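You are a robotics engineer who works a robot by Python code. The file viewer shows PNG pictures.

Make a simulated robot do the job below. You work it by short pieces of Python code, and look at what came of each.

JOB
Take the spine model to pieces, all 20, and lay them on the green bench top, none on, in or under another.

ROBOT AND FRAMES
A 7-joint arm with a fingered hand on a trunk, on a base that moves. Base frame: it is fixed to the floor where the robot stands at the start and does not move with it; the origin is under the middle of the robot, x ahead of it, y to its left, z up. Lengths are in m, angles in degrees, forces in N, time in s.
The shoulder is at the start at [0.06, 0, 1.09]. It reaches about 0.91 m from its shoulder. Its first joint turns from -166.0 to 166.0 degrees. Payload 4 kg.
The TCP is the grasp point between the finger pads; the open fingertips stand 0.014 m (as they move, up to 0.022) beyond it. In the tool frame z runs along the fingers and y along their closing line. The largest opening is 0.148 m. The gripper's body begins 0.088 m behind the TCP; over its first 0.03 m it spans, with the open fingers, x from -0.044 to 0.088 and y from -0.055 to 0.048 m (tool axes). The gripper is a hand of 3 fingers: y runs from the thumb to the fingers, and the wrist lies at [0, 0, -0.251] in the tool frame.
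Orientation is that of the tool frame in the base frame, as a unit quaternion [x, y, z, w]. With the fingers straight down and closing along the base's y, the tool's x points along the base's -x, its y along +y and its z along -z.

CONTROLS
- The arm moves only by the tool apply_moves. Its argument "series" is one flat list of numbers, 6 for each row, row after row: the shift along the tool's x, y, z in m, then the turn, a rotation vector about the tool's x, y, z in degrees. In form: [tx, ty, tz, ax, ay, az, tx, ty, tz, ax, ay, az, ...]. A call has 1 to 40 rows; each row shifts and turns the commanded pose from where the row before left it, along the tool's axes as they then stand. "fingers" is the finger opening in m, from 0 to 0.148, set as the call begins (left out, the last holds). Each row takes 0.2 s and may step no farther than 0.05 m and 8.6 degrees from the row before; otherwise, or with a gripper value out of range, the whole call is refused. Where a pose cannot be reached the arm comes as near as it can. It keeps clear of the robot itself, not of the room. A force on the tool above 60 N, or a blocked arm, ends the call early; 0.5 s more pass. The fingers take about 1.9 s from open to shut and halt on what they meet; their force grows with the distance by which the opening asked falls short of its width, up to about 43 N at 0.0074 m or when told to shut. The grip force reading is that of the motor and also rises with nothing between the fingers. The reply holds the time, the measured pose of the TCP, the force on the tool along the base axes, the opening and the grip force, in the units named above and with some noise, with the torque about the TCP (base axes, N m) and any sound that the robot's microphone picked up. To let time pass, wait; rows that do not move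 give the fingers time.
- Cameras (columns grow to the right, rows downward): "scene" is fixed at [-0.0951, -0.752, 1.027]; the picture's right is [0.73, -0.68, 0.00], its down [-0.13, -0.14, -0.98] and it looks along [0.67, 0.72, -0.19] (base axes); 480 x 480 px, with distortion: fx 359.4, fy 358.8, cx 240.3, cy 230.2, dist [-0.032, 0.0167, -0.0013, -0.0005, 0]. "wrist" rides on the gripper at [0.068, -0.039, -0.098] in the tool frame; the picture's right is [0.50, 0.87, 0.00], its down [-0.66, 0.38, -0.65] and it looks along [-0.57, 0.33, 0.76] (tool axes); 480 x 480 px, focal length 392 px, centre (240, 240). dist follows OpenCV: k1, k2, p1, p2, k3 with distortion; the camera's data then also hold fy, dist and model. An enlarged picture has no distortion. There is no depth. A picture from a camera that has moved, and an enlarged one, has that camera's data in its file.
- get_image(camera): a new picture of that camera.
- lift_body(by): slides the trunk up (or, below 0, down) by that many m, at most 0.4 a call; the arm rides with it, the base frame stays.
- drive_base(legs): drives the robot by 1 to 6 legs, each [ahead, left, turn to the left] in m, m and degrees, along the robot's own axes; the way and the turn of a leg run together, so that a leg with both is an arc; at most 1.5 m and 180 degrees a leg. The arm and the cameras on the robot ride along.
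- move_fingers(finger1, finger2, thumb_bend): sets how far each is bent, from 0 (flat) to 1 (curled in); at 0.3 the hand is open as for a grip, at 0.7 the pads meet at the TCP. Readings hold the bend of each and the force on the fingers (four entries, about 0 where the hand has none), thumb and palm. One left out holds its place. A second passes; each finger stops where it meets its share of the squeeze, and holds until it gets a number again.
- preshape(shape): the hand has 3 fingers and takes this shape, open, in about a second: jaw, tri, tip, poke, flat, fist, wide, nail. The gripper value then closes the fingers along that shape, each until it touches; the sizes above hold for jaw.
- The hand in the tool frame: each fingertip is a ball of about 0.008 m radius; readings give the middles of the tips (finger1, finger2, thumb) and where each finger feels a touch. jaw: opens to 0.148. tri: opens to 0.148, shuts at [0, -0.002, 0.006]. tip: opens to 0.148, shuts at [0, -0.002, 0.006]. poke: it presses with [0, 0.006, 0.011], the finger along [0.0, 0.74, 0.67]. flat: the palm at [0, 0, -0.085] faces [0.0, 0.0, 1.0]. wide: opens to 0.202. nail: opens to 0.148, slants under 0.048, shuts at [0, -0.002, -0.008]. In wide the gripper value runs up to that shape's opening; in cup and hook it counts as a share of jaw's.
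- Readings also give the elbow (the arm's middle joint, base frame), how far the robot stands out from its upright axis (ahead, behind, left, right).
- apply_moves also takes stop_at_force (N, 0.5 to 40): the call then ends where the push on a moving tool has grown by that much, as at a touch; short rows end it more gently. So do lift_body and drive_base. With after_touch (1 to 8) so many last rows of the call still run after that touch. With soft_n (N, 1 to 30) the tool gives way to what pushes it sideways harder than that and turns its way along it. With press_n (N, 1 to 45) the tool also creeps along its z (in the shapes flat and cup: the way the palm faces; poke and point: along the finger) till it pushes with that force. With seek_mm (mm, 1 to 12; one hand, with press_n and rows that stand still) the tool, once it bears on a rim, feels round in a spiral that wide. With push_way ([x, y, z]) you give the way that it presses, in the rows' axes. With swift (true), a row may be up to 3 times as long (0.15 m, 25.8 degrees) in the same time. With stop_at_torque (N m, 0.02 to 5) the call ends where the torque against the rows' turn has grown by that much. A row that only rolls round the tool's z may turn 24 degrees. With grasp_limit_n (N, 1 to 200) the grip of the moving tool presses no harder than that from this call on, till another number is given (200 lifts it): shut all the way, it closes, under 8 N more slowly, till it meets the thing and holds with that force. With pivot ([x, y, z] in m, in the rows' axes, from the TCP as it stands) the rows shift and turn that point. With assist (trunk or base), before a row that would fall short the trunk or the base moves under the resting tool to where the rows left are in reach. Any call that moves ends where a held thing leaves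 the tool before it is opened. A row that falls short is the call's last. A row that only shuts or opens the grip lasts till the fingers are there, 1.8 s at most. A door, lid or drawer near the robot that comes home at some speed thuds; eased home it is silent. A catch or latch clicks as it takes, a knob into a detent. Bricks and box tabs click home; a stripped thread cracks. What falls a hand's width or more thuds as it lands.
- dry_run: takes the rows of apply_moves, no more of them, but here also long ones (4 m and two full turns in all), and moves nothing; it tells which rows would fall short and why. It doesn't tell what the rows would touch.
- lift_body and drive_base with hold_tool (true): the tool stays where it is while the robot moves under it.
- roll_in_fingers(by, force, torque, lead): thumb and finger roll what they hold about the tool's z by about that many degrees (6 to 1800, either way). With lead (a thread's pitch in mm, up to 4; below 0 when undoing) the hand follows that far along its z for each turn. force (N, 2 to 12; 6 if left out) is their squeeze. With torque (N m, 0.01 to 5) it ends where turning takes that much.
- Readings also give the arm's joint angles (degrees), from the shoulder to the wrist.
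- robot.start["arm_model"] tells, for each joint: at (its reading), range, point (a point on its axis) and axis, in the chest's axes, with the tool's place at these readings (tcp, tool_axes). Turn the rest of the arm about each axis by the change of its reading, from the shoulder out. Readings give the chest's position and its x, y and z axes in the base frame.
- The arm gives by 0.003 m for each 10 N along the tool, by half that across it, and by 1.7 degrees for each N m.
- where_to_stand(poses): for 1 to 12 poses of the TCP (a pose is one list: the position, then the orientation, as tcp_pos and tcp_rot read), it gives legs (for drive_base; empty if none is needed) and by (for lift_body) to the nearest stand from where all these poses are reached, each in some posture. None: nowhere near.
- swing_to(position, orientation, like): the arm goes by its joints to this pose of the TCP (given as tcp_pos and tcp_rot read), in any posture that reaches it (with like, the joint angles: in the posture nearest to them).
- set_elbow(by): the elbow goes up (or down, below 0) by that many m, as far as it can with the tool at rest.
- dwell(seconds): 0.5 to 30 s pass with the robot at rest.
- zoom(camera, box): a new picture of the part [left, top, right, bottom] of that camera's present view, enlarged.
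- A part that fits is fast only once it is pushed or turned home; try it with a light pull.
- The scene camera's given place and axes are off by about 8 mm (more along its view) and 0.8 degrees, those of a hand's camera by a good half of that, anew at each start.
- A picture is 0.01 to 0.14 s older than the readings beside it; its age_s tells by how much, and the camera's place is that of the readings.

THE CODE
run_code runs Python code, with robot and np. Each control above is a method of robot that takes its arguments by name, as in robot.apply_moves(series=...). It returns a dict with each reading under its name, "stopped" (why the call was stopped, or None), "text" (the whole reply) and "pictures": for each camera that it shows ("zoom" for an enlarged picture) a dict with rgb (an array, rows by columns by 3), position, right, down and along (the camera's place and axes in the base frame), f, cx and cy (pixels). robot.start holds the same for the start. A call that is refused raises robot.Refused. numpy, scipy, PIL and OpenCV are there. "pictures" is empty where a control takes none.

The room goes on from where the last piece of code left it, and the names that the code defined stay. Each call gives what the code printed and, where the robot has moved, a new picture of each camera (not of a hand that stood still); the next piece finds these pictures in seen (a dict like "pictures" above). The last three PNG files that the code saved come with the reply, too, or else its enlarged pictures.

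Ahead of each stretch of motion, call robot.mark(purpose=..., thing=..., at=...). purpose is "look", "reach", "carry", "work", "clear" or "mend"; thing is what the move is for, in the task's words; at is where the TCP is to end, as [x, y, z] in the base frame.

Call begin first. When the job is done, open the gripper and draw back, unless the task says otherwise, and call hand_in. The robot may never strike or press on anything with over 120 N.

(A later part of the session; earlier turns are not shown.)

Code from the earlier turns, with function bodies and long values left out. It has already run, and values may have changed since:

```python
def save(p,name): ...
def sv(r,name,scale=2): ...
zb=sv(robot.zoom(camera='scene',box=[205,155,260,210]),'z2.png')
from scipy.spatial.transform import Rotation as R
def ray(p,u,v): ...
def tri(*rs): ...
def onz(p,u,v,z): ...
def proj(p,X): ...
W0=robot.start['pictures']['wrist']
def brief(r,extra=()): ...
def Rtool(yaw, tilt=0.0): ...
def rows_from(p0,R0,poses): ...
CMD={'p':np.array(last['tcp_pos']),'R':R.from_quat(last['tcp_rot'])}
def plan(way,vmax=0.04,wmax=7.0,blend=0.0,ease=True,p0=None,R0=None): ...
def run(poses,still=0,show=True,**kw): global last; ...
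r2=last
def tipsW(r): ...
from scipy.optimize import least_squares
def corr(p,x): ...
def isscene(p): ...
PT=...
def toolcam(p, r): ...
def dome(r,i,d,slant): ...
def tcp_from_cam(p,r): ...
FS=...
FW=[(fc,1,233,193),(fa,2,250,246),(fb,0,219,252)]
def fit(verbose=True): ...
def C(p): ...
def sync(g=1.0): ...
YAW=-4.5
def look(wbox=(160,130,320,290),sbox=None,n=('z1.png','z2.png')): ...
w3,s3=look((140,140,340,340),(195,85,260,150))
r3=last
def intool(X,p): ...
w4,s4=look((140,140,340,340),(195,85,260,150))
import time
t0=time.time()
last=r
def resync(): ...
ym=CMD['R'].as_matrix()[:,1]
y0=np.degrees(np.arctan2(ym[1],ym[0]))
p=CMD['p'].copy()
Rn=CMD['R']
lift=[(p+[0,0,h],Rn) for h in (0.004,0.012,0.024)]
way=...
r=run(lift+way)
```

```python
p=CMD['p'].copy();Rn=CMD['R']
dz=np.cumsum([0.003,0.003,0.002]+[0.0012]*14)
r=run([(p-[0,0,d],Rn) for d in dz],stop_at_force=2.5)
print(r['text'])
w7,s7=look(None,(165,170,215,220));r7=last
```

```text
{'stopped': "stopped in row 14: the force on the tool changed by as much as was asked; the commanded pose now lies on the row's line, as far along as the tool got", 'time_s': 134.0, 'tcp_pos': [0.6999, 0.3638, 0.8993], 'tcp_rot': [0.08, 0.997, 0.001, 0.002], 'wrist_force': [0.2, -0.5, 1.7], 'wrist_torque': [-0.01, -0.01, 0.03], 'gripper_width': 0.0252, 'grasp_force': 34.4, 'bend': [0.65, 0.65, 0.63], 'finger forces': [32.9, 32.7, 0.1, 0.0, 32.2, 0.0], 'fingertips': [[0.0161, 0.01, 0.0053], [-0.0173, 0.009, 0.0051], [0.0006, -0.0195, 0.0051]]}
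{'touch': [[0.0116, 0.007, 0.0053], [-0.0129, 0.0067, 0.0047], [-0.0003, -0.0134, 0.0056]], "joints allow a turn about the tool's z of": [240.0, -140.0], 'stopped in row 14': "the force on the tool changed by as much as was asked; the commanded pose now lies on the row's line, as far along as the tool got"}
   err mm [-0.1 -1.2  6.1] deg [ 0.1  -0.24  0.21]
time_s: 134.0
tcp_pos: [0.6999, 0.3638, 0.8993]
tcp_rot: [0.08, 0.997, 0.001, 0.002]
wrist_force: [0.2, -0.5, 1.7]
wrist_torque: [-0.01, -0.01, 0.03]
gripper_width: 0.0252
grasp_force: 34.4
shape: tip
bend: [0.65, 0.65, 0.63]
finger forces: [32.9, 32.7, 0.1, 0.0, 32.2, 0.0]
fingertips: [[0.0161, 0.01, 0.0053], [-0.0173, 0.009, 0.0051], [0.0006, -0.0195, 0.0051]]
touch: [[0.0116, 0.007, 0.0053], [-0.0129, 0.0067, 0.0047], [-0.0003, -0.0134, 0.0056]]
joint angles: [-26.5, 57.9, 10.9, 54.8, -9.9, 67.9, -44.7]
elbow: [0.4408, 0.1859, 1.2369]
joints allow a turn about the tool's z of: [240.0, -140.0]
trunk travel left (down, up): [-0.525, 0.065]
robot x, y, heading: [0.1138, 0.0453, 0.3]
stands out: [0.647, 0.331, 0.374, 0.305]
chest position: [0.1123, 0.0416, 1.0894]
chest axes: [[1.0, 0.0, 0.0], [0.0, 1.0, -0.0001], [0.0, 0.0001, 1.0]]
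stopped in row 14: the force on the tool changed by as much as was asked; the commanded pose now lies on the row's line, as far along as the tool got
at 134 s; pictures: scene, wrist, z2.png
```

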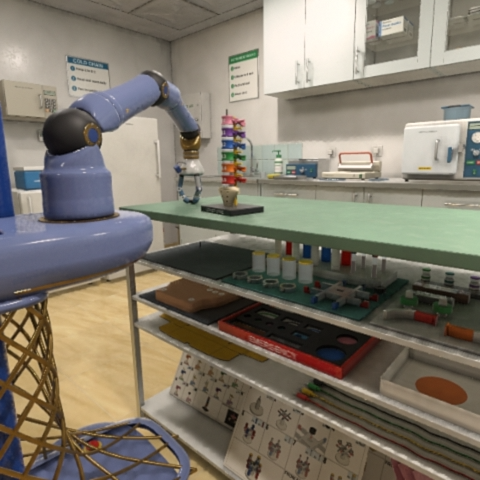

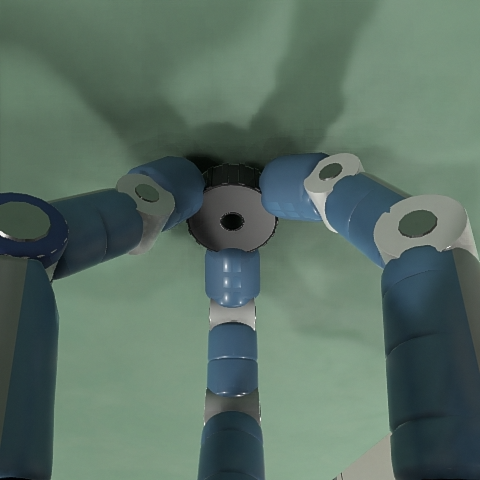

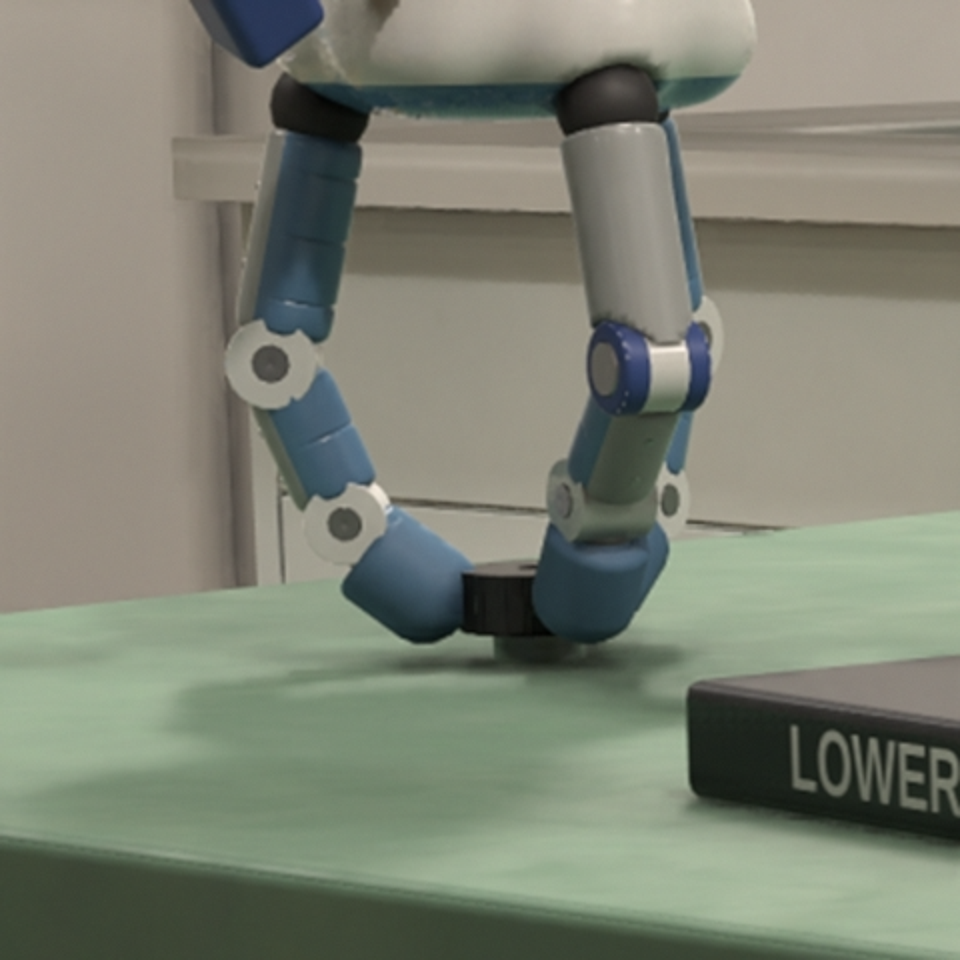

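```python
ZT=0.882
robot.mark(purpose='clear',thing='nut of the spine model',at=[0.70,0.364,0.93])
p=CMD['p'].copy();Rn=CMD['R']
r=run([(p,Rn),(p+[0,0,0.002],Rn),(p+[0,0,0.01],Rn),(p+[0,0,0.03],Rn)],fingers=0.056,show=False)
robot.mark(purpose='reach',thing='vertebra T12',at=[0.637,0.0887,1.164])
way=plan([([0.69,0.34,1.05],Rtool(62)),([0.66,0.23,1.22],Rtool(25)),([0.637,0.10,1.25],Rtool(YAW+2)),([0.637,0.0887,1.24],Rtool(YAW)),([0.637,0.0887,1.20],Rtool(YAW))],blend=0.025,wmax=8)
print(len(way))
r=run(way);print(r['joint angles'])
w8,s8=look((140,100,340,300),(195,85,260,150));r8=last
s8b=sv(robot.zoom(camera='scene',box=[165,170,215,220]),'z3.png',1)
```

```text
14
{'stopped': None, 'time_s': 139.5, 'tcp_pos': [0.636, 0.0884, 1.2029], 'tcp_rot': [0.736, 0.677, -0.002, -0.002], 'wrist_force': [0.4, -0.3, 0.1], 'wrist_torque': [0.02, 0.01, 0.03], 'gripper_width': 0.0573, 'grasp_force': 0.1, 'bend': [0.55, 0.55, 0.55], 'finger forces': [0.0, 0.0, 0.0, 0.1, 0.0, 0.0], 'fingertips': [[0.0306, 0.018, 0.0062], [-0.0317, 0.0182, 0.0057], [-0.0001, -0.0354, 0.0044]]}
{"joints allow a turn about the tool's z of": [170.0, -190.0]}
   err mm [-1.  -0.3  2.9] deg [ 0.01  0.32 -0.28]
[-9.4, 19.6, -5.4, 66.7, 1.9, 94.2, 9.2]
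at 139 s; pictures: scene, wrist, z1.png, z2.png, z3.png
```

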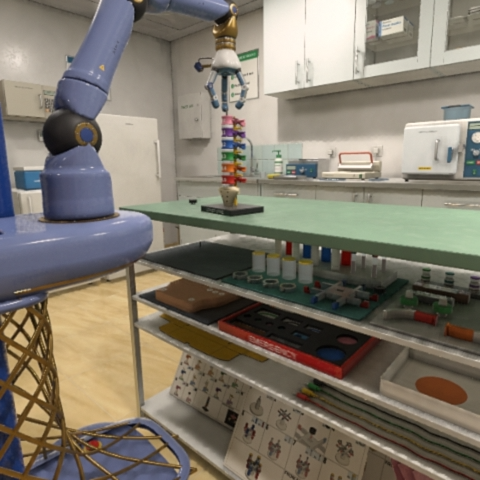

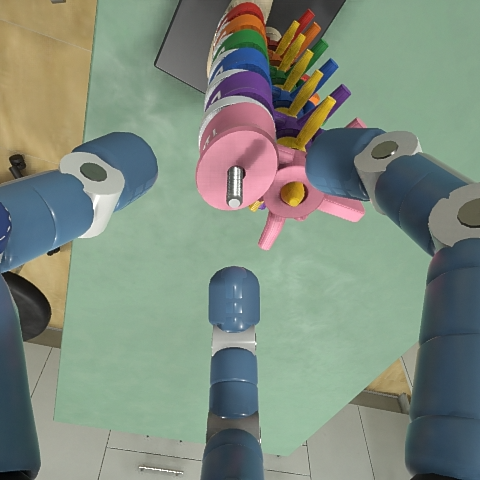

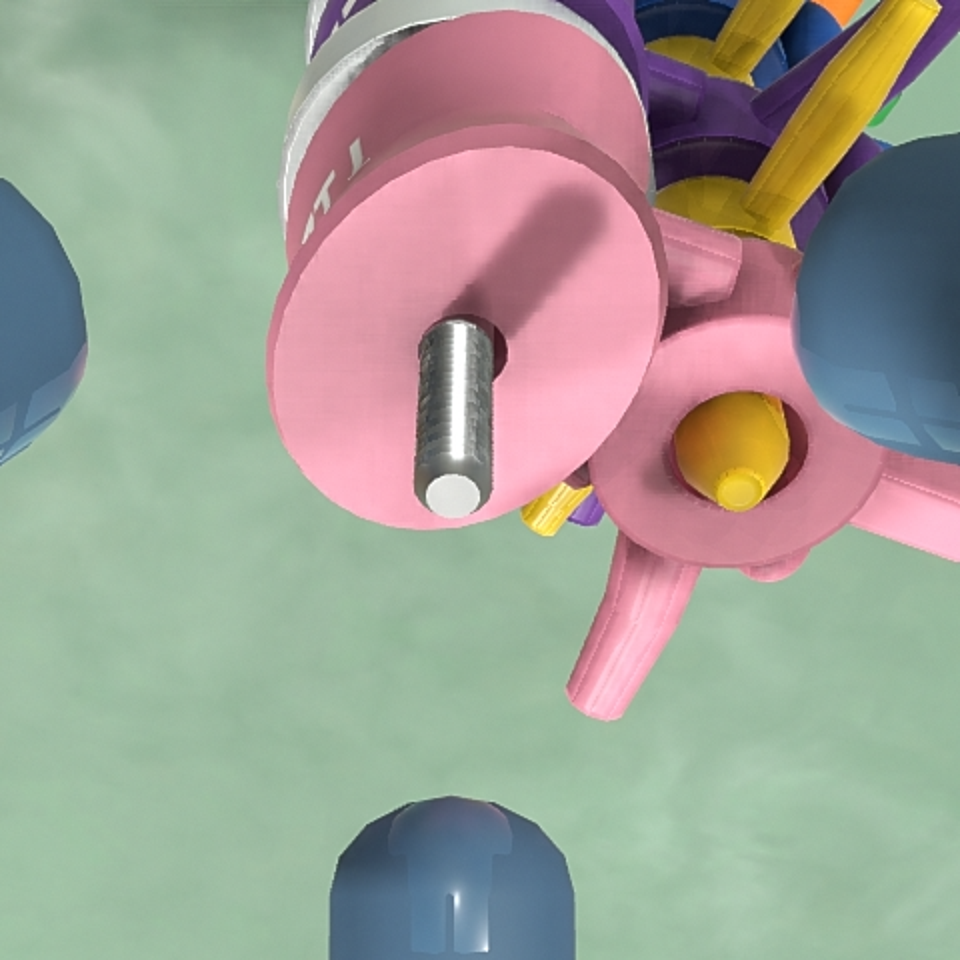

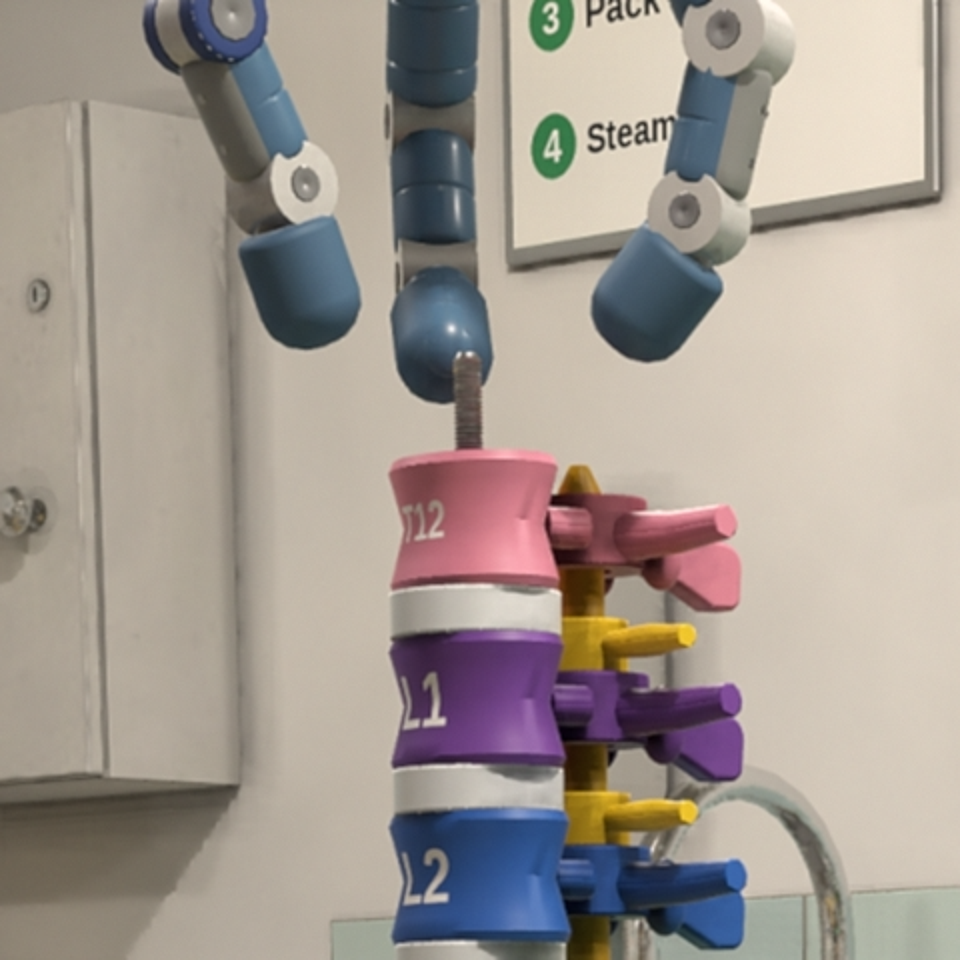

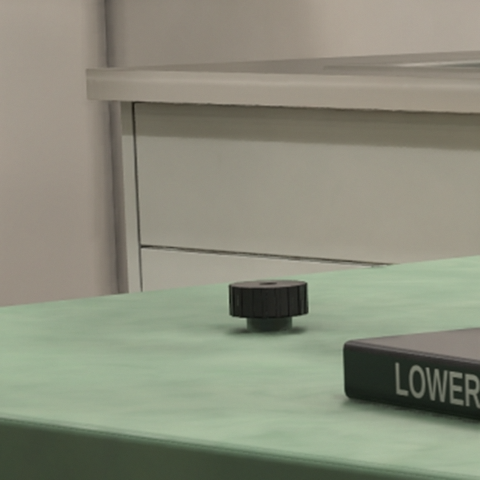

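```python
PT['rod']+= [(w4,220.5,187.5),(w8,226.5,247.5),(s8,233.5,176.5)]
PT['cord']+= [(w4,371,179),(w8,370,245),(s8,290,233)]
FS+= [(s3,r3,w3,32,[None,(621,359),(334,352)]),(s8,r8,w8,28,[(441,352),(646,308),(307,296)])]
def fit(verbose=True):
    names=list(PT);x0=np.r_[np.zeros(13),np.concatenate([tri(*[ray(*o) for o in PT[n]])[0] for n in names])]
    def res(x):
        xw,xs,d=x[:6],x[6:12],x[12];out=[xw[:3]/0.004,xw[3:]/np.radians(0.5),xs[:3]/0.008,xs[3:]/np.radians(0.8),[(d-0.002)/0.002]]
        P={n:x[13+3*i:16+3*i] for i,n in enumerate(names)}
        for n in names:
            for p,u,v in PT[n]:
                q=corr(p,xs if isscene(p) else xw);dep=(P[n]-q['position'])@q['along']
                out.append((proj(q,P[n])-[u,v])*dep/p['f']/(0.0012 if n in('FR','FL','RR','RL') else 0.0006))
        zz=np.array([P[n][2] for n in('FR','FL','RR','RL')]);out.append((zz-zz.mean())/0.0005);out.append([(zz.mean()-0.900)/0.001])
        for p,r,w,sl,uv in FS:
            q=corr(p,xs);c=np.array(r['tcp_pos'])
            for i in range(3):
                if uv[i] is None: continue
                X=c+R.from_quat(r['tcp_rot']).apply(dome(r,i,d,sl));dep=(X-q['position'])@q['along']
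                out.append((proj(q,X)-np.array(uv[i])/2)*dep/p['f']/0.0012)
        for p,i,u,v in FW:
            q=corr(toolcam(p,r2),xw);X=dome(r2,i,d,28);dep=(X-q['position'])@q['along']
            out.append((proj(q,X)-[u,v])*dep/p['f']/0.0007)
        return np.concatenate(out)
    s=least_squares(res,x0,x_scale=0.001);x=s.x
    cov=np.linalg.inv(s.jac.T@s.jac);sd=np.sqrt(np.diag(cov))
    P={n:x[13+3*i:16+3*i] for i,n in enumerate(names)}
    if verbose:
        print('wrist',x[:3]*1000,np.degrees(x[3:6]));print('scene',x[6:9]*1000,np.degrees(x[9:12]),'d',x[12]);print('rms',np.sqrt((s.fun**2).mean()),np.abs(s.fun).max())
        for i,n in enumerate(names):print(n,P[n])
    return x[:6],x[6:12],P,s
XW,XS,PP,sol=fit()
print('rod in tool',intool(PP['rod'],w8),r8['tcp_pos'],tcp_from_cam(w8,r8))
def zat(p,u,v,xy):
    o,d=ray(C(p),u/2,v/2);t=((np.array(xy)-o[:2])@d[:2])/(d[:2]@d[:2]);return (o+t*d)
rod=PP['rod'][:2]
for nm,p,pts in [('s8',s8,[(468,353),(390,461),(390,587),(390,634),(390,768),(391,813),(393,944)]),('zb',zb,[(290,98),(290,152),(290,303),(290,355),(292,505),(300,552),(330,890)])]:
    print(nm,[round(zat(p,u,v,rod)[2],4) for u,v in pts])
# T12 top outline
E=[(267,380),(290,260),(380,160),(490,123),(600,155),(666,280),(640,390),(560,485),(430,529),(320,490)]
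Q=np.array([onz(C(w8),u/2,v/2,PP['rod'][2]-0.0215) for u,v in E])[:,:2]-rod
print(R.from_euler('z',4.5,degrees=True).apply(np.c_[Q,np.zeros(len(Q))])[:,:2]*1000)
```

```text
wrist [ 3.0091  1.6504 -6.3755] [-0.4228 -0.1528  0.3207]
scene [-5.2561 -8.9594  5.0507] [ 0.3254 -0.0099  0.6154] d 0.0043176463635989145
rms 0.7447131483502915 2.1169772429837606
rod [0.6363 0.0885 1.1933]
cord [0.6643 0.0865 1.1735]
T12R [0.6696 0.0483 1.1608]
T12L [0.6745 0.1219 1.1613]
L1R [0.6693 0.0474 1.1256]
L1L [0.6744 0.1231 1.1265]
n1R [0.6621 0.0522 1.1379]
n1L [0.6662 0.1195 1.139 ]
n2R [0.6619 0.0522 1.103 ]
FR [0.5798 0.0145 0.9018]
FL [0.5924 0.1714 0.902 ]
RR [0.7059 0.004  0.9019]
RL [0.7184 0.1613 0.9018]
rod in tool [-0.0009  0.0009  0.008 ] [0.636, 0.0884, 1.2029] [0.6356 0.089  1.2017]
s8 [np.float64(1.1934), np.float64(1.1726), np.float64(1.1481), np.float64(1.1389), np.float64(1.1125), np.float64(1.1036), np.float64(1.0775)]
zb [np.float64(1.0431), np.float64(1.0339), np.float64(1.008), np.float64(0.999), np.float64(0.973), np.float64(0.9647), np.float64(0.9049)]
[[-12.0483  -9.5988]
 [-15.1927   1.378 ]
 [-12.8924  12.4341]
 [ -7.061   19.1579]
 [  1.4976  21.0407]
 [ 11.7067  14.5575]
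 [ 15.4509   4.8529]
 [ 14.6225  -6.7201]
 [  7.0627 -16.4581]
 [ -3.2715 -17.4682]]
at 139 s; pictures: none, as the robot has not moved
```

```python
CMD['p']=CMD['p']+np.array([-0.0008,0,0.0018])
ROD=np.array([0.6365,0.0887])
r=run(plan([([ROD[0]+0.0005,ROD[1],1.166],Rtool(YAW))],vmax=0.018),still=1,fingers=0.050)
r=run([],still=1,fingers=0.0,grasp_limit_n=8)
w9,s9=look((140,120,340,320),(195,85,260,150));r9=last;print(tcp_from_cam(w9,r9))
```

```text
{'stopped': None, 'time_s': 140.7, 'tcp_pos': [0.6358, 0.0884, 1.1755], 'tcp_rot': [0.735, 0.678, 0.009, 0.0], 'wrist_force': [-0.7, -2.7, 28.6], 'wrist_torque': [0.44, -0.25, -0.01], 'gripper_width': 0.0492, 'grasp_force': 0.1, 'bend': [0.65, 0.56, 0.57], 'finger forces': [28.7, 0.0, 0.1, 0.0, 0.1, 0.0], 'fingertips': [[0.0173, 0.0104, -0.0014], [-0.0294, 0.0163, 0.0063], [-0.0003, -0.0331, 0.0062]]}
{'touch': [[0.016, 0.0081, 0.0078], None, None], "joints allow a turn about the tool's z of": [170.0, -190.0]}
   err mm [-1.2 -0.3  9.5] deg [ 0.7  -0.76 -0.12]
{'stopped': None, 'time_s': 142.0, 'tcp_pos': [0.6381, 0.092, 1.1738], 'tcp_rot': [0.735, 0.678, 0.009, -0.001], 'wrist_force': [2.5, 3.7, 25.1], 'wrist_torque': [0.33, -0.2, -0.01], 'gripper_width': 0.0367, 'grasp_force': 6.8, 'bend': [0.69, 0.6, 0.61], 'finger forces': [26.0, 0.6, 0.0, 0.0, 0.5, 0.0], 'fingertips': [[0.014, 0.0083, -0.0011], [-0.0227, 0.0134, 0.006], [-0.0005, -0.0246, 0.0061]]}
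{'mean force': [2.08, 2.04, 27.36], 'touch': [[0.0119, 0.0053, 0.0062], [-0.017, 0.0077, 0.006], [-0.0016, -0.0161, 0.0067]], "joints allow a turn about the tool's z of": [170.0, -190.0]}
   err mm [1.1 3.3 7.8] deg [ 0.78 -0.68 -0.12]
[0.6391 0.0898 1.1746]
at 142 s; pictures: scene, wrist, z1.png, z2.png
```

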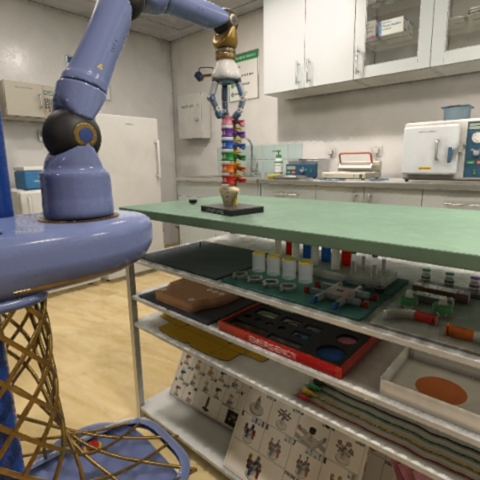

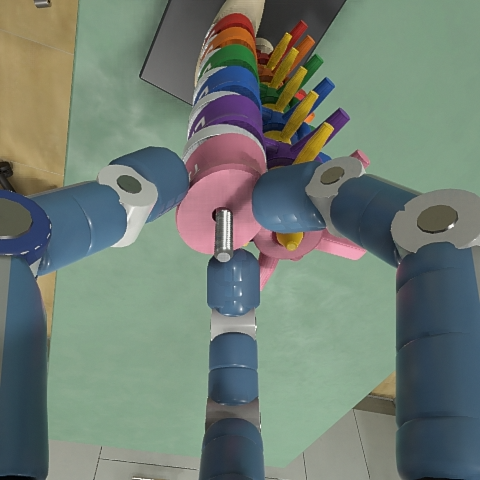

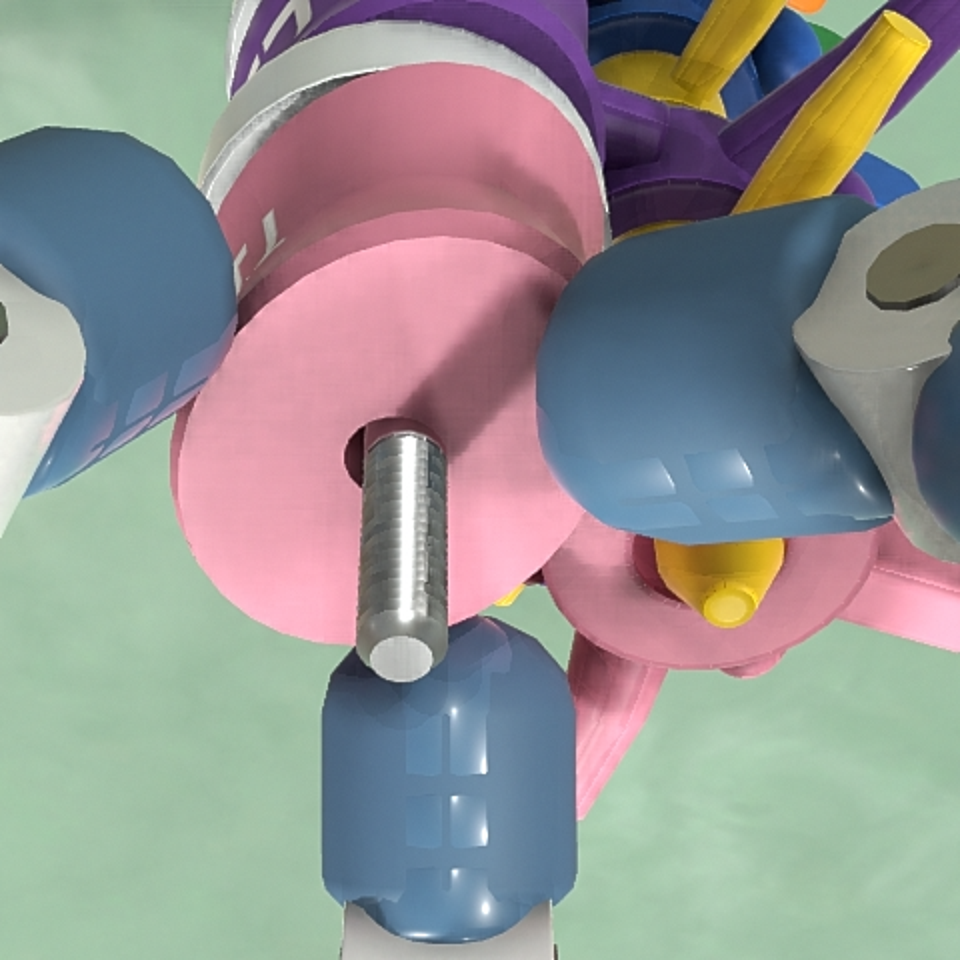

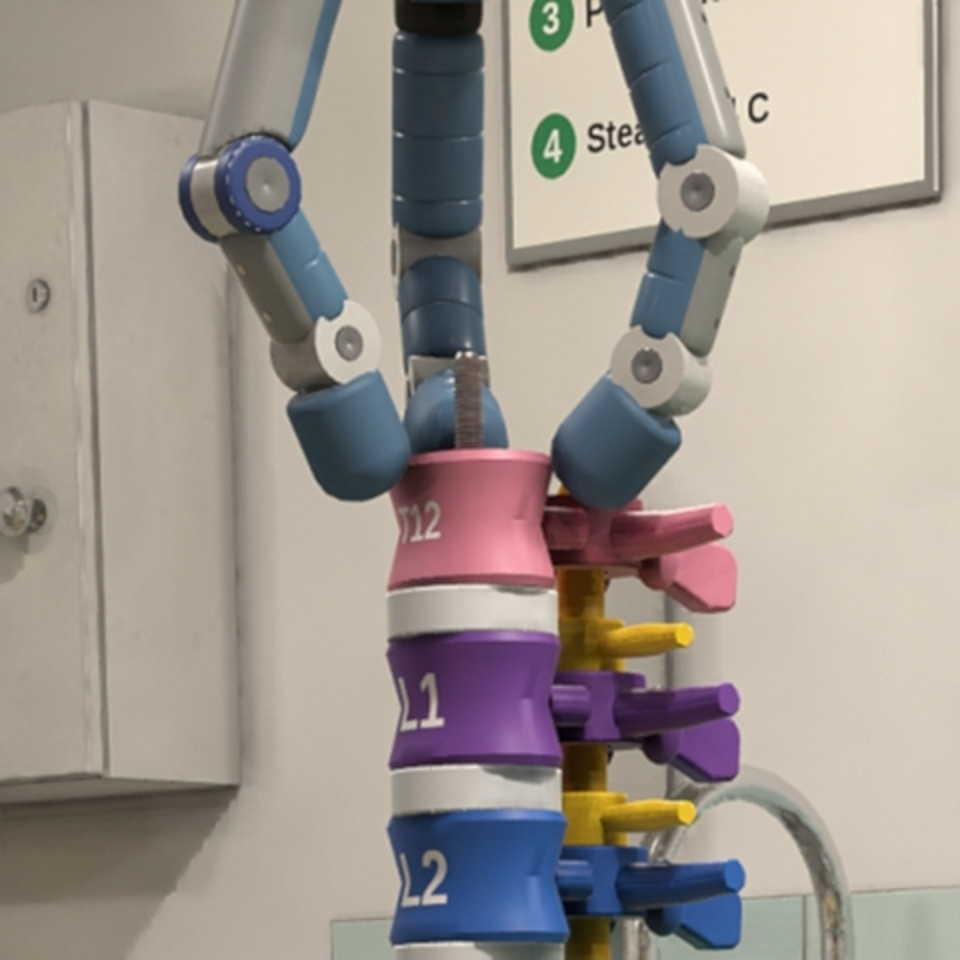

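```python
robot.mark(purpose='mend',thing='vertebra T12',at=[0.6365,0.0887,1.187])
p=CMD['p'].copy();Rn=CMD['R']
r=run([(p+[0,0,0.012],Rn),(p+[0,0,0.021],Rn)],still=2,fingers=0.058)
w10,s10=look((140,120,340,320),(195,85,260,150));r10=last;print(tcp_from_cam(w10,r10))
```

```text
{'stopped': None, 'time_s': 143.1, 'tcp_pos': [0.6368, 0.0889, 1.1867], 'tcp_rot': [0.736, 0.677, -0.001, -0.002], 'wrist_force': [0.5, 0.1, -0.8], 'wrist_torque': [0.0, -0.03, -0.02], 'gripper_width': 0.0588, 'grasp_force': 0.0, 'bend': [0.56, 0.55, 0.54], 'finger forces': [0.0, 0.0, 0.1, 0.0, 0.0, 0.0], 'fingertips': [[0.0301, 0.0178, 0.0049], [-0.0315, 0.0182, 0.0059], [0.0005, -0.0371, 0.0056]]}
{'mean force': [0.12, 0.44, 0.11], "joints allow a turn about the tool's z of": [170.0, -190.0]}
   err mm [-0.2  0.2 -0.3] deg [ 0.09  0.24 -0.28]
[0.6361 0.0877 1.1877]
at 143 s; pictures: scene, wrist, z1.png, z2.png
```

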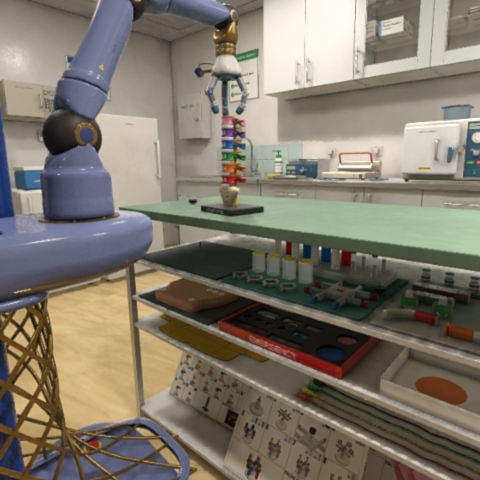

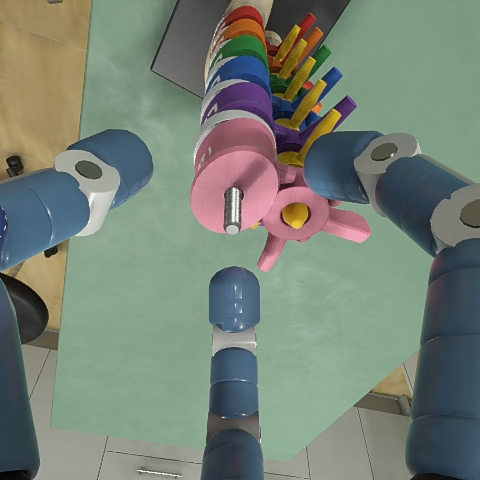

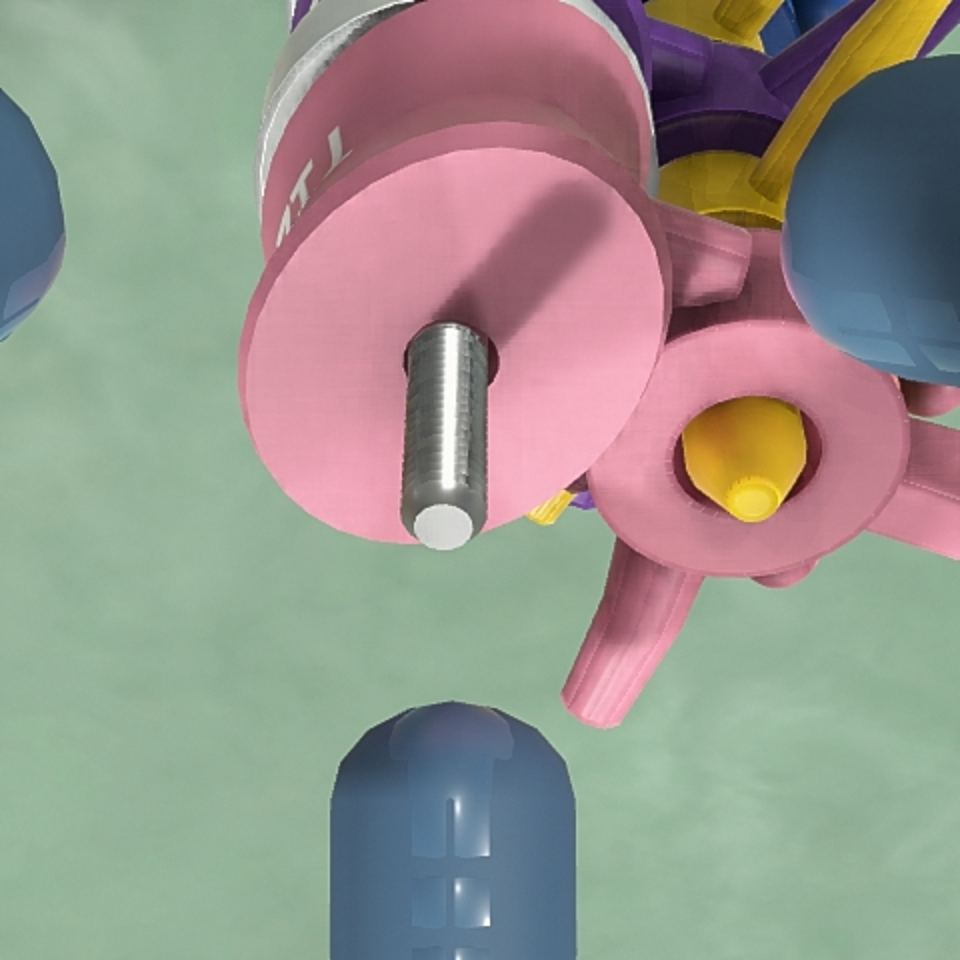

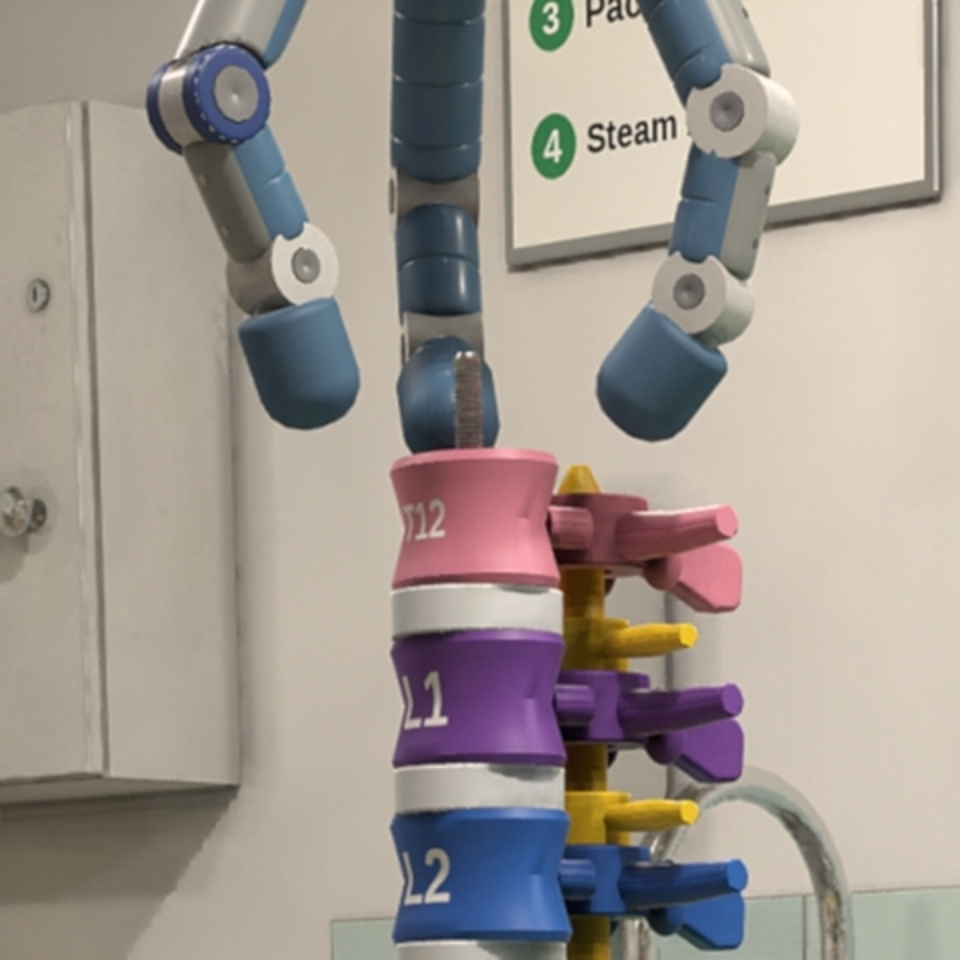

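```python
robot.mark(purpose='reach',thing='vertebra T12',at=[0.636,0.0887,1.165])
r=run(plan([([ROD[0]-0.0005,ROD[1],1.165],Rtool(YAW))],vmax=0.004,ease=False),still=1,stop_at_force=2.5)
w11,s11=look((140,120,340,320),(195,85,260,150));r11=last;print(tcp_from_cam(w11,r11))
```

```text
{'stopped': None, 'time_s': 144.6, 'tcp_pos': [0.6363, 0.0889, 1.1647], 'tcp_rot': [0.736, 0.677, -0.002, -0.003], 'wrist_force': [0.7, -0.4, -0.2], 'wrist_torque': [-0.01, -0.01, 0.0], 'gripper_width': 0.0593, 'grasp_force': 0.0, 'bend': [0.55, 0.55, 0.54], 'finger forces': [0.1, 0.0, 0.1, 0.0, 0.0, 0.0], 'fingertips': [[0.033, 0.018, 0.0068], [-0.0315, 0.0184, 0.0057], [0.0005, -0.0371, 0.0056]]}
{"joints allow a turn about the tool's z of": [170.0, -190.0]}
   err mm [ 0.3  0.2 -0.3] deg [ 0.1   0.4  -0.28]
[0.6359 0.0884 1.164 ]
at 145 s; pictures: scene, wrist, z1.png, z2.png
```

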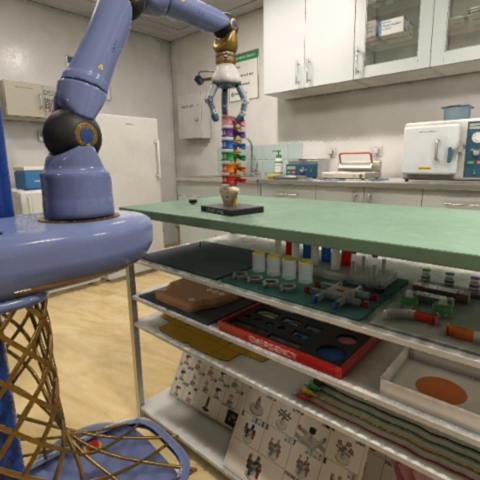

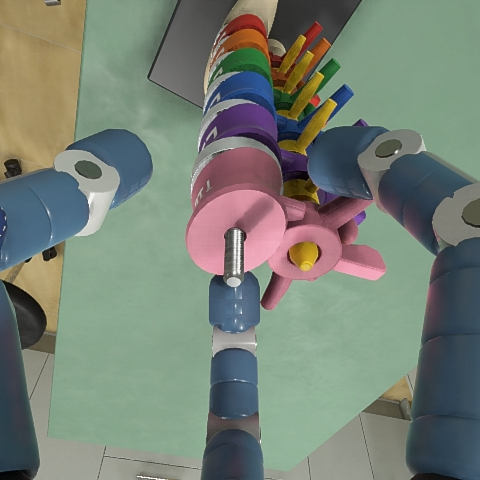

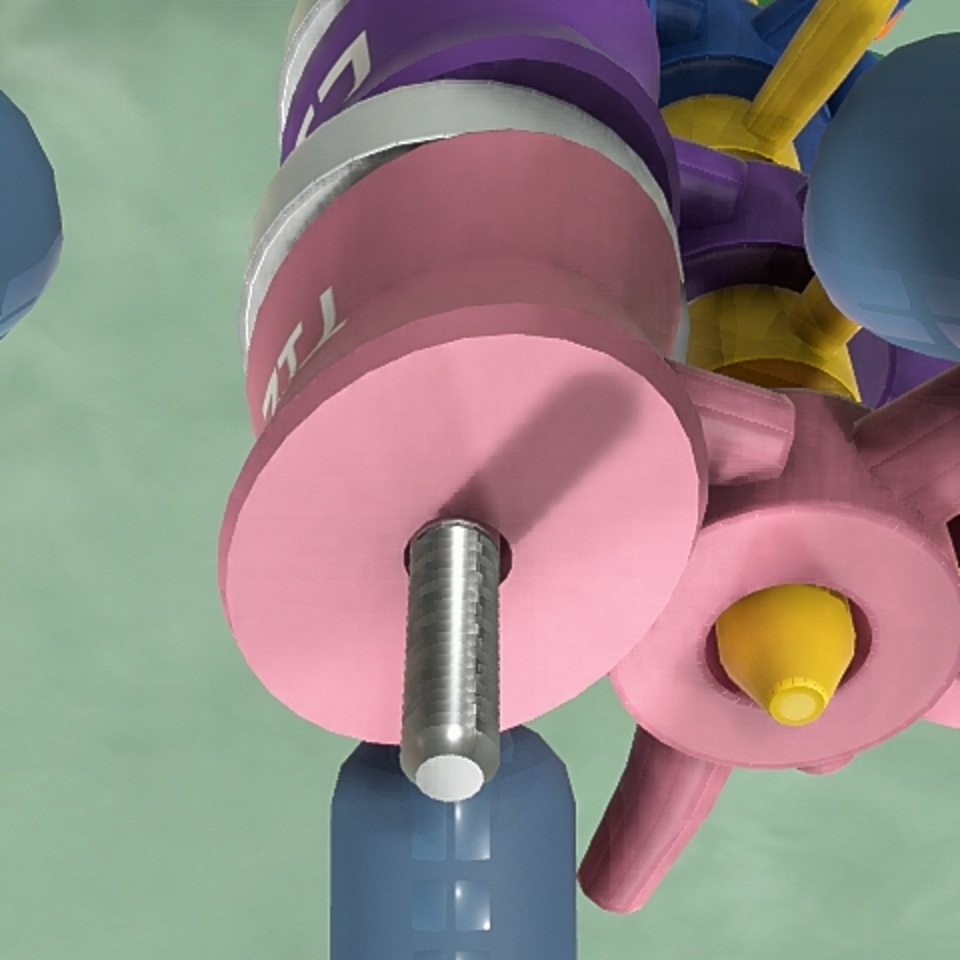

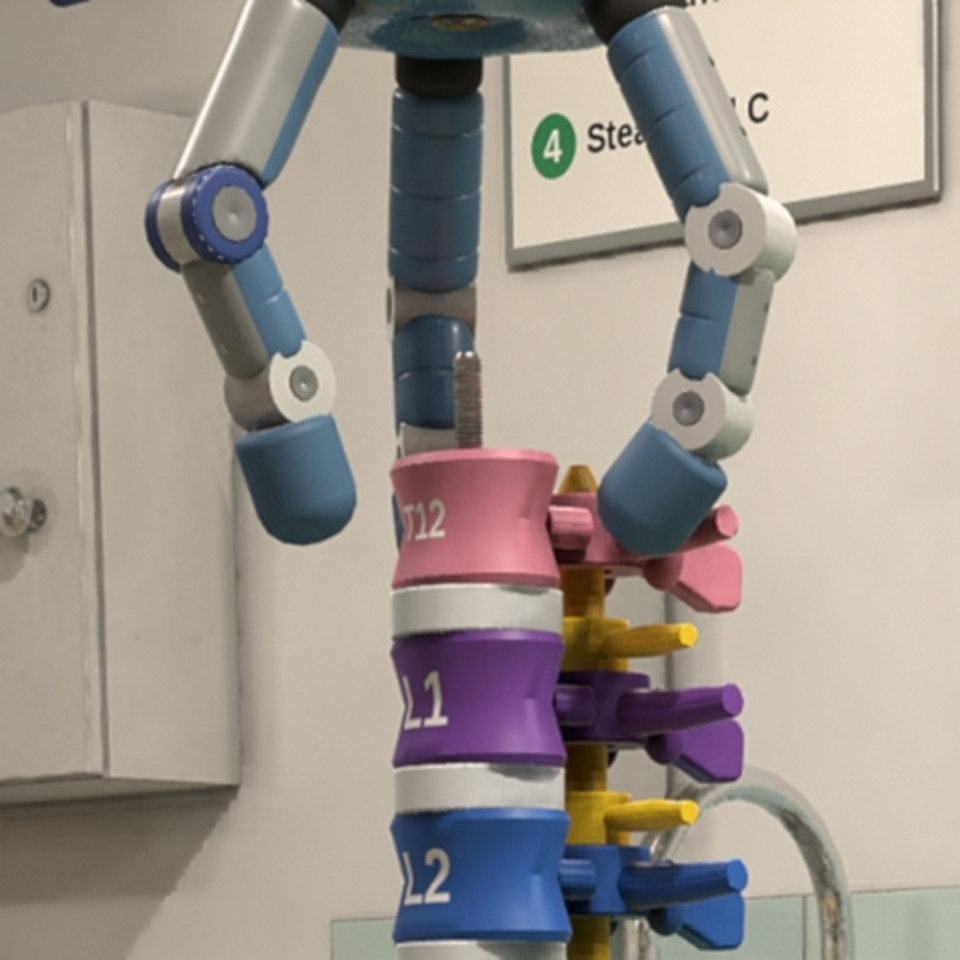

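```python
r=run([],still=1,fingers=0.0,grasp_limit_n=8)
w12,s12=look((140,120,340,320),(195,85,260,150));r12=last;print(tcp_from_cam(w12,r12))
```

```text
{'stopped': None, 'time_s': 146.6, 'tcp_pos': [0.6366, 0.0889, 1.1647], 'tcp_rot': [0.736, 0.677, -0.001, -0.002], 'wrist_force': [0.9, -0.7, 0.6], 'wrist_torque': [0.02, -0.04, 0.03], 'gripper_width': 0.0323, 'grasp_force': 8.3, 'bend': [0.61, 0.61, 0.62], 'finger forces': [6.5, 6.6, 0.1, 0.0, 5.2, 0.0], 'fingertips': [[0.0212, 0.011, 0.0054], [-0.0208, 0.0119, 0.0061], [0.0003, -0.021, 0.0052]]}
{'mean force': [0.34, -0.06, -0.06], 'touch': [[0.0175, 0.0082, 0.0047], [-0.0174, 0.0088, 0.0057], [0.0001, -0.0144, 0.0055]], "joints allow a turn about the tool's z of": [170.0, -190.0]}
   err mm [ 0.6  0.2 -0.3] deg [ 0.09  0.24 -0.28]
[0.6363 0.0883 1.164 ]
at 147 s; pictures: scene, wrist, z1.png, z2.png
```

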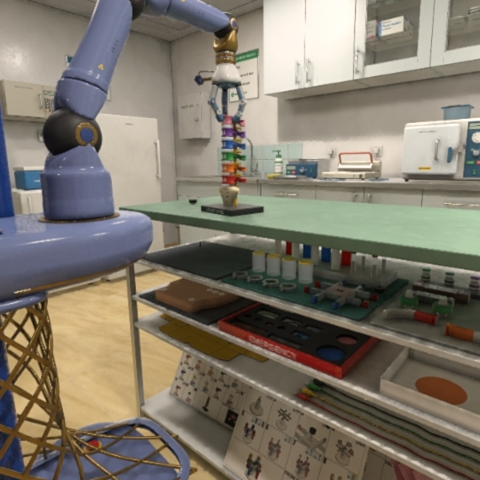

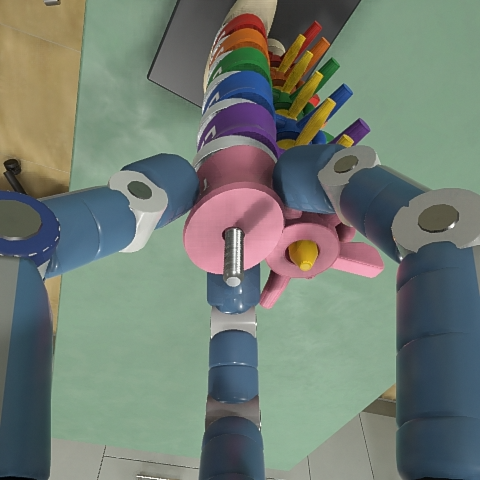

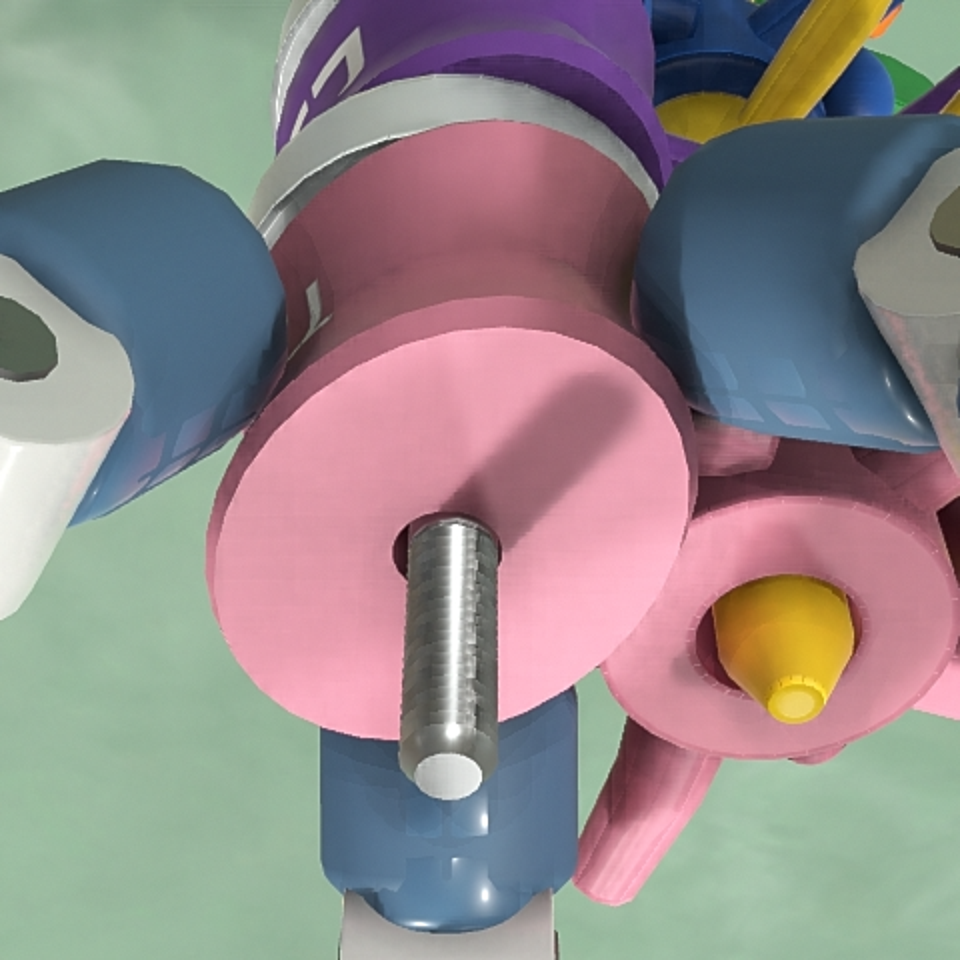

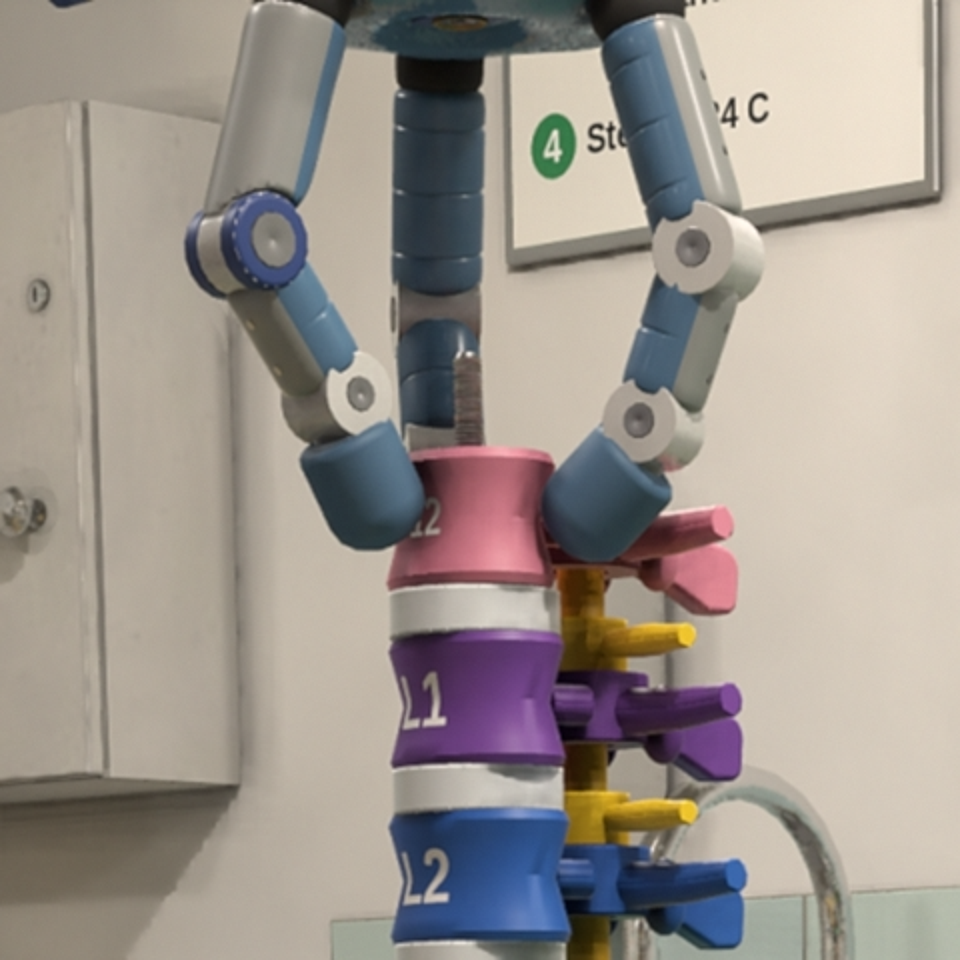

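```python
robot.mark(purpose='carry',thing='vertebra T12',at=[0.72,-0.08,0.902])
p=CMD['p'].copy();Rn=CMD['R']
r=run(plan([(p+[0,0,0.054],Rn)],vmax=0.005,ease=False),stop_at_force=4)
w13,s13=look(None,(195,85,260,150));r13=last
```

```text
{'stopped': None, 'time_s': 149.3, 'tcp_pos': [0.6364, 0.0904, 1.2174], 'tcp_rot': [0.736, 0.677, -0.001, -0.002], 'wrist_force': [0.1, 0.1, -0.3], 'wrist_torque': [0.0, 0.02, -0.01], 'gripper_width': 0.0319, 'grasp_force': 7.9, 'bend': [0.62, 0.61, 0.62], 'finger forces': [6.8, 7.1, 0.1, 0.0, 5.7, 0.1], 'fingertips': [[0.0201, 0.0117, 0.0047], [-0.0208, 0.0119, 0.0061], [0.0003, -0.021, 0.0052]]}
{'touch': [[0.015, 0.0086, 0.0049], [-0.0175, 0.0083, 0.0057], [-0.0004, -0.015, 0.0047]], "joints allow a turn about the tool's z of": [170.0, -190.0]}
   err mm [ 0.4  1.7 -1.6] deg [ 0.09  0.24 -0.28]
at 149 s; pictures: scene, wrist, z2.png
```

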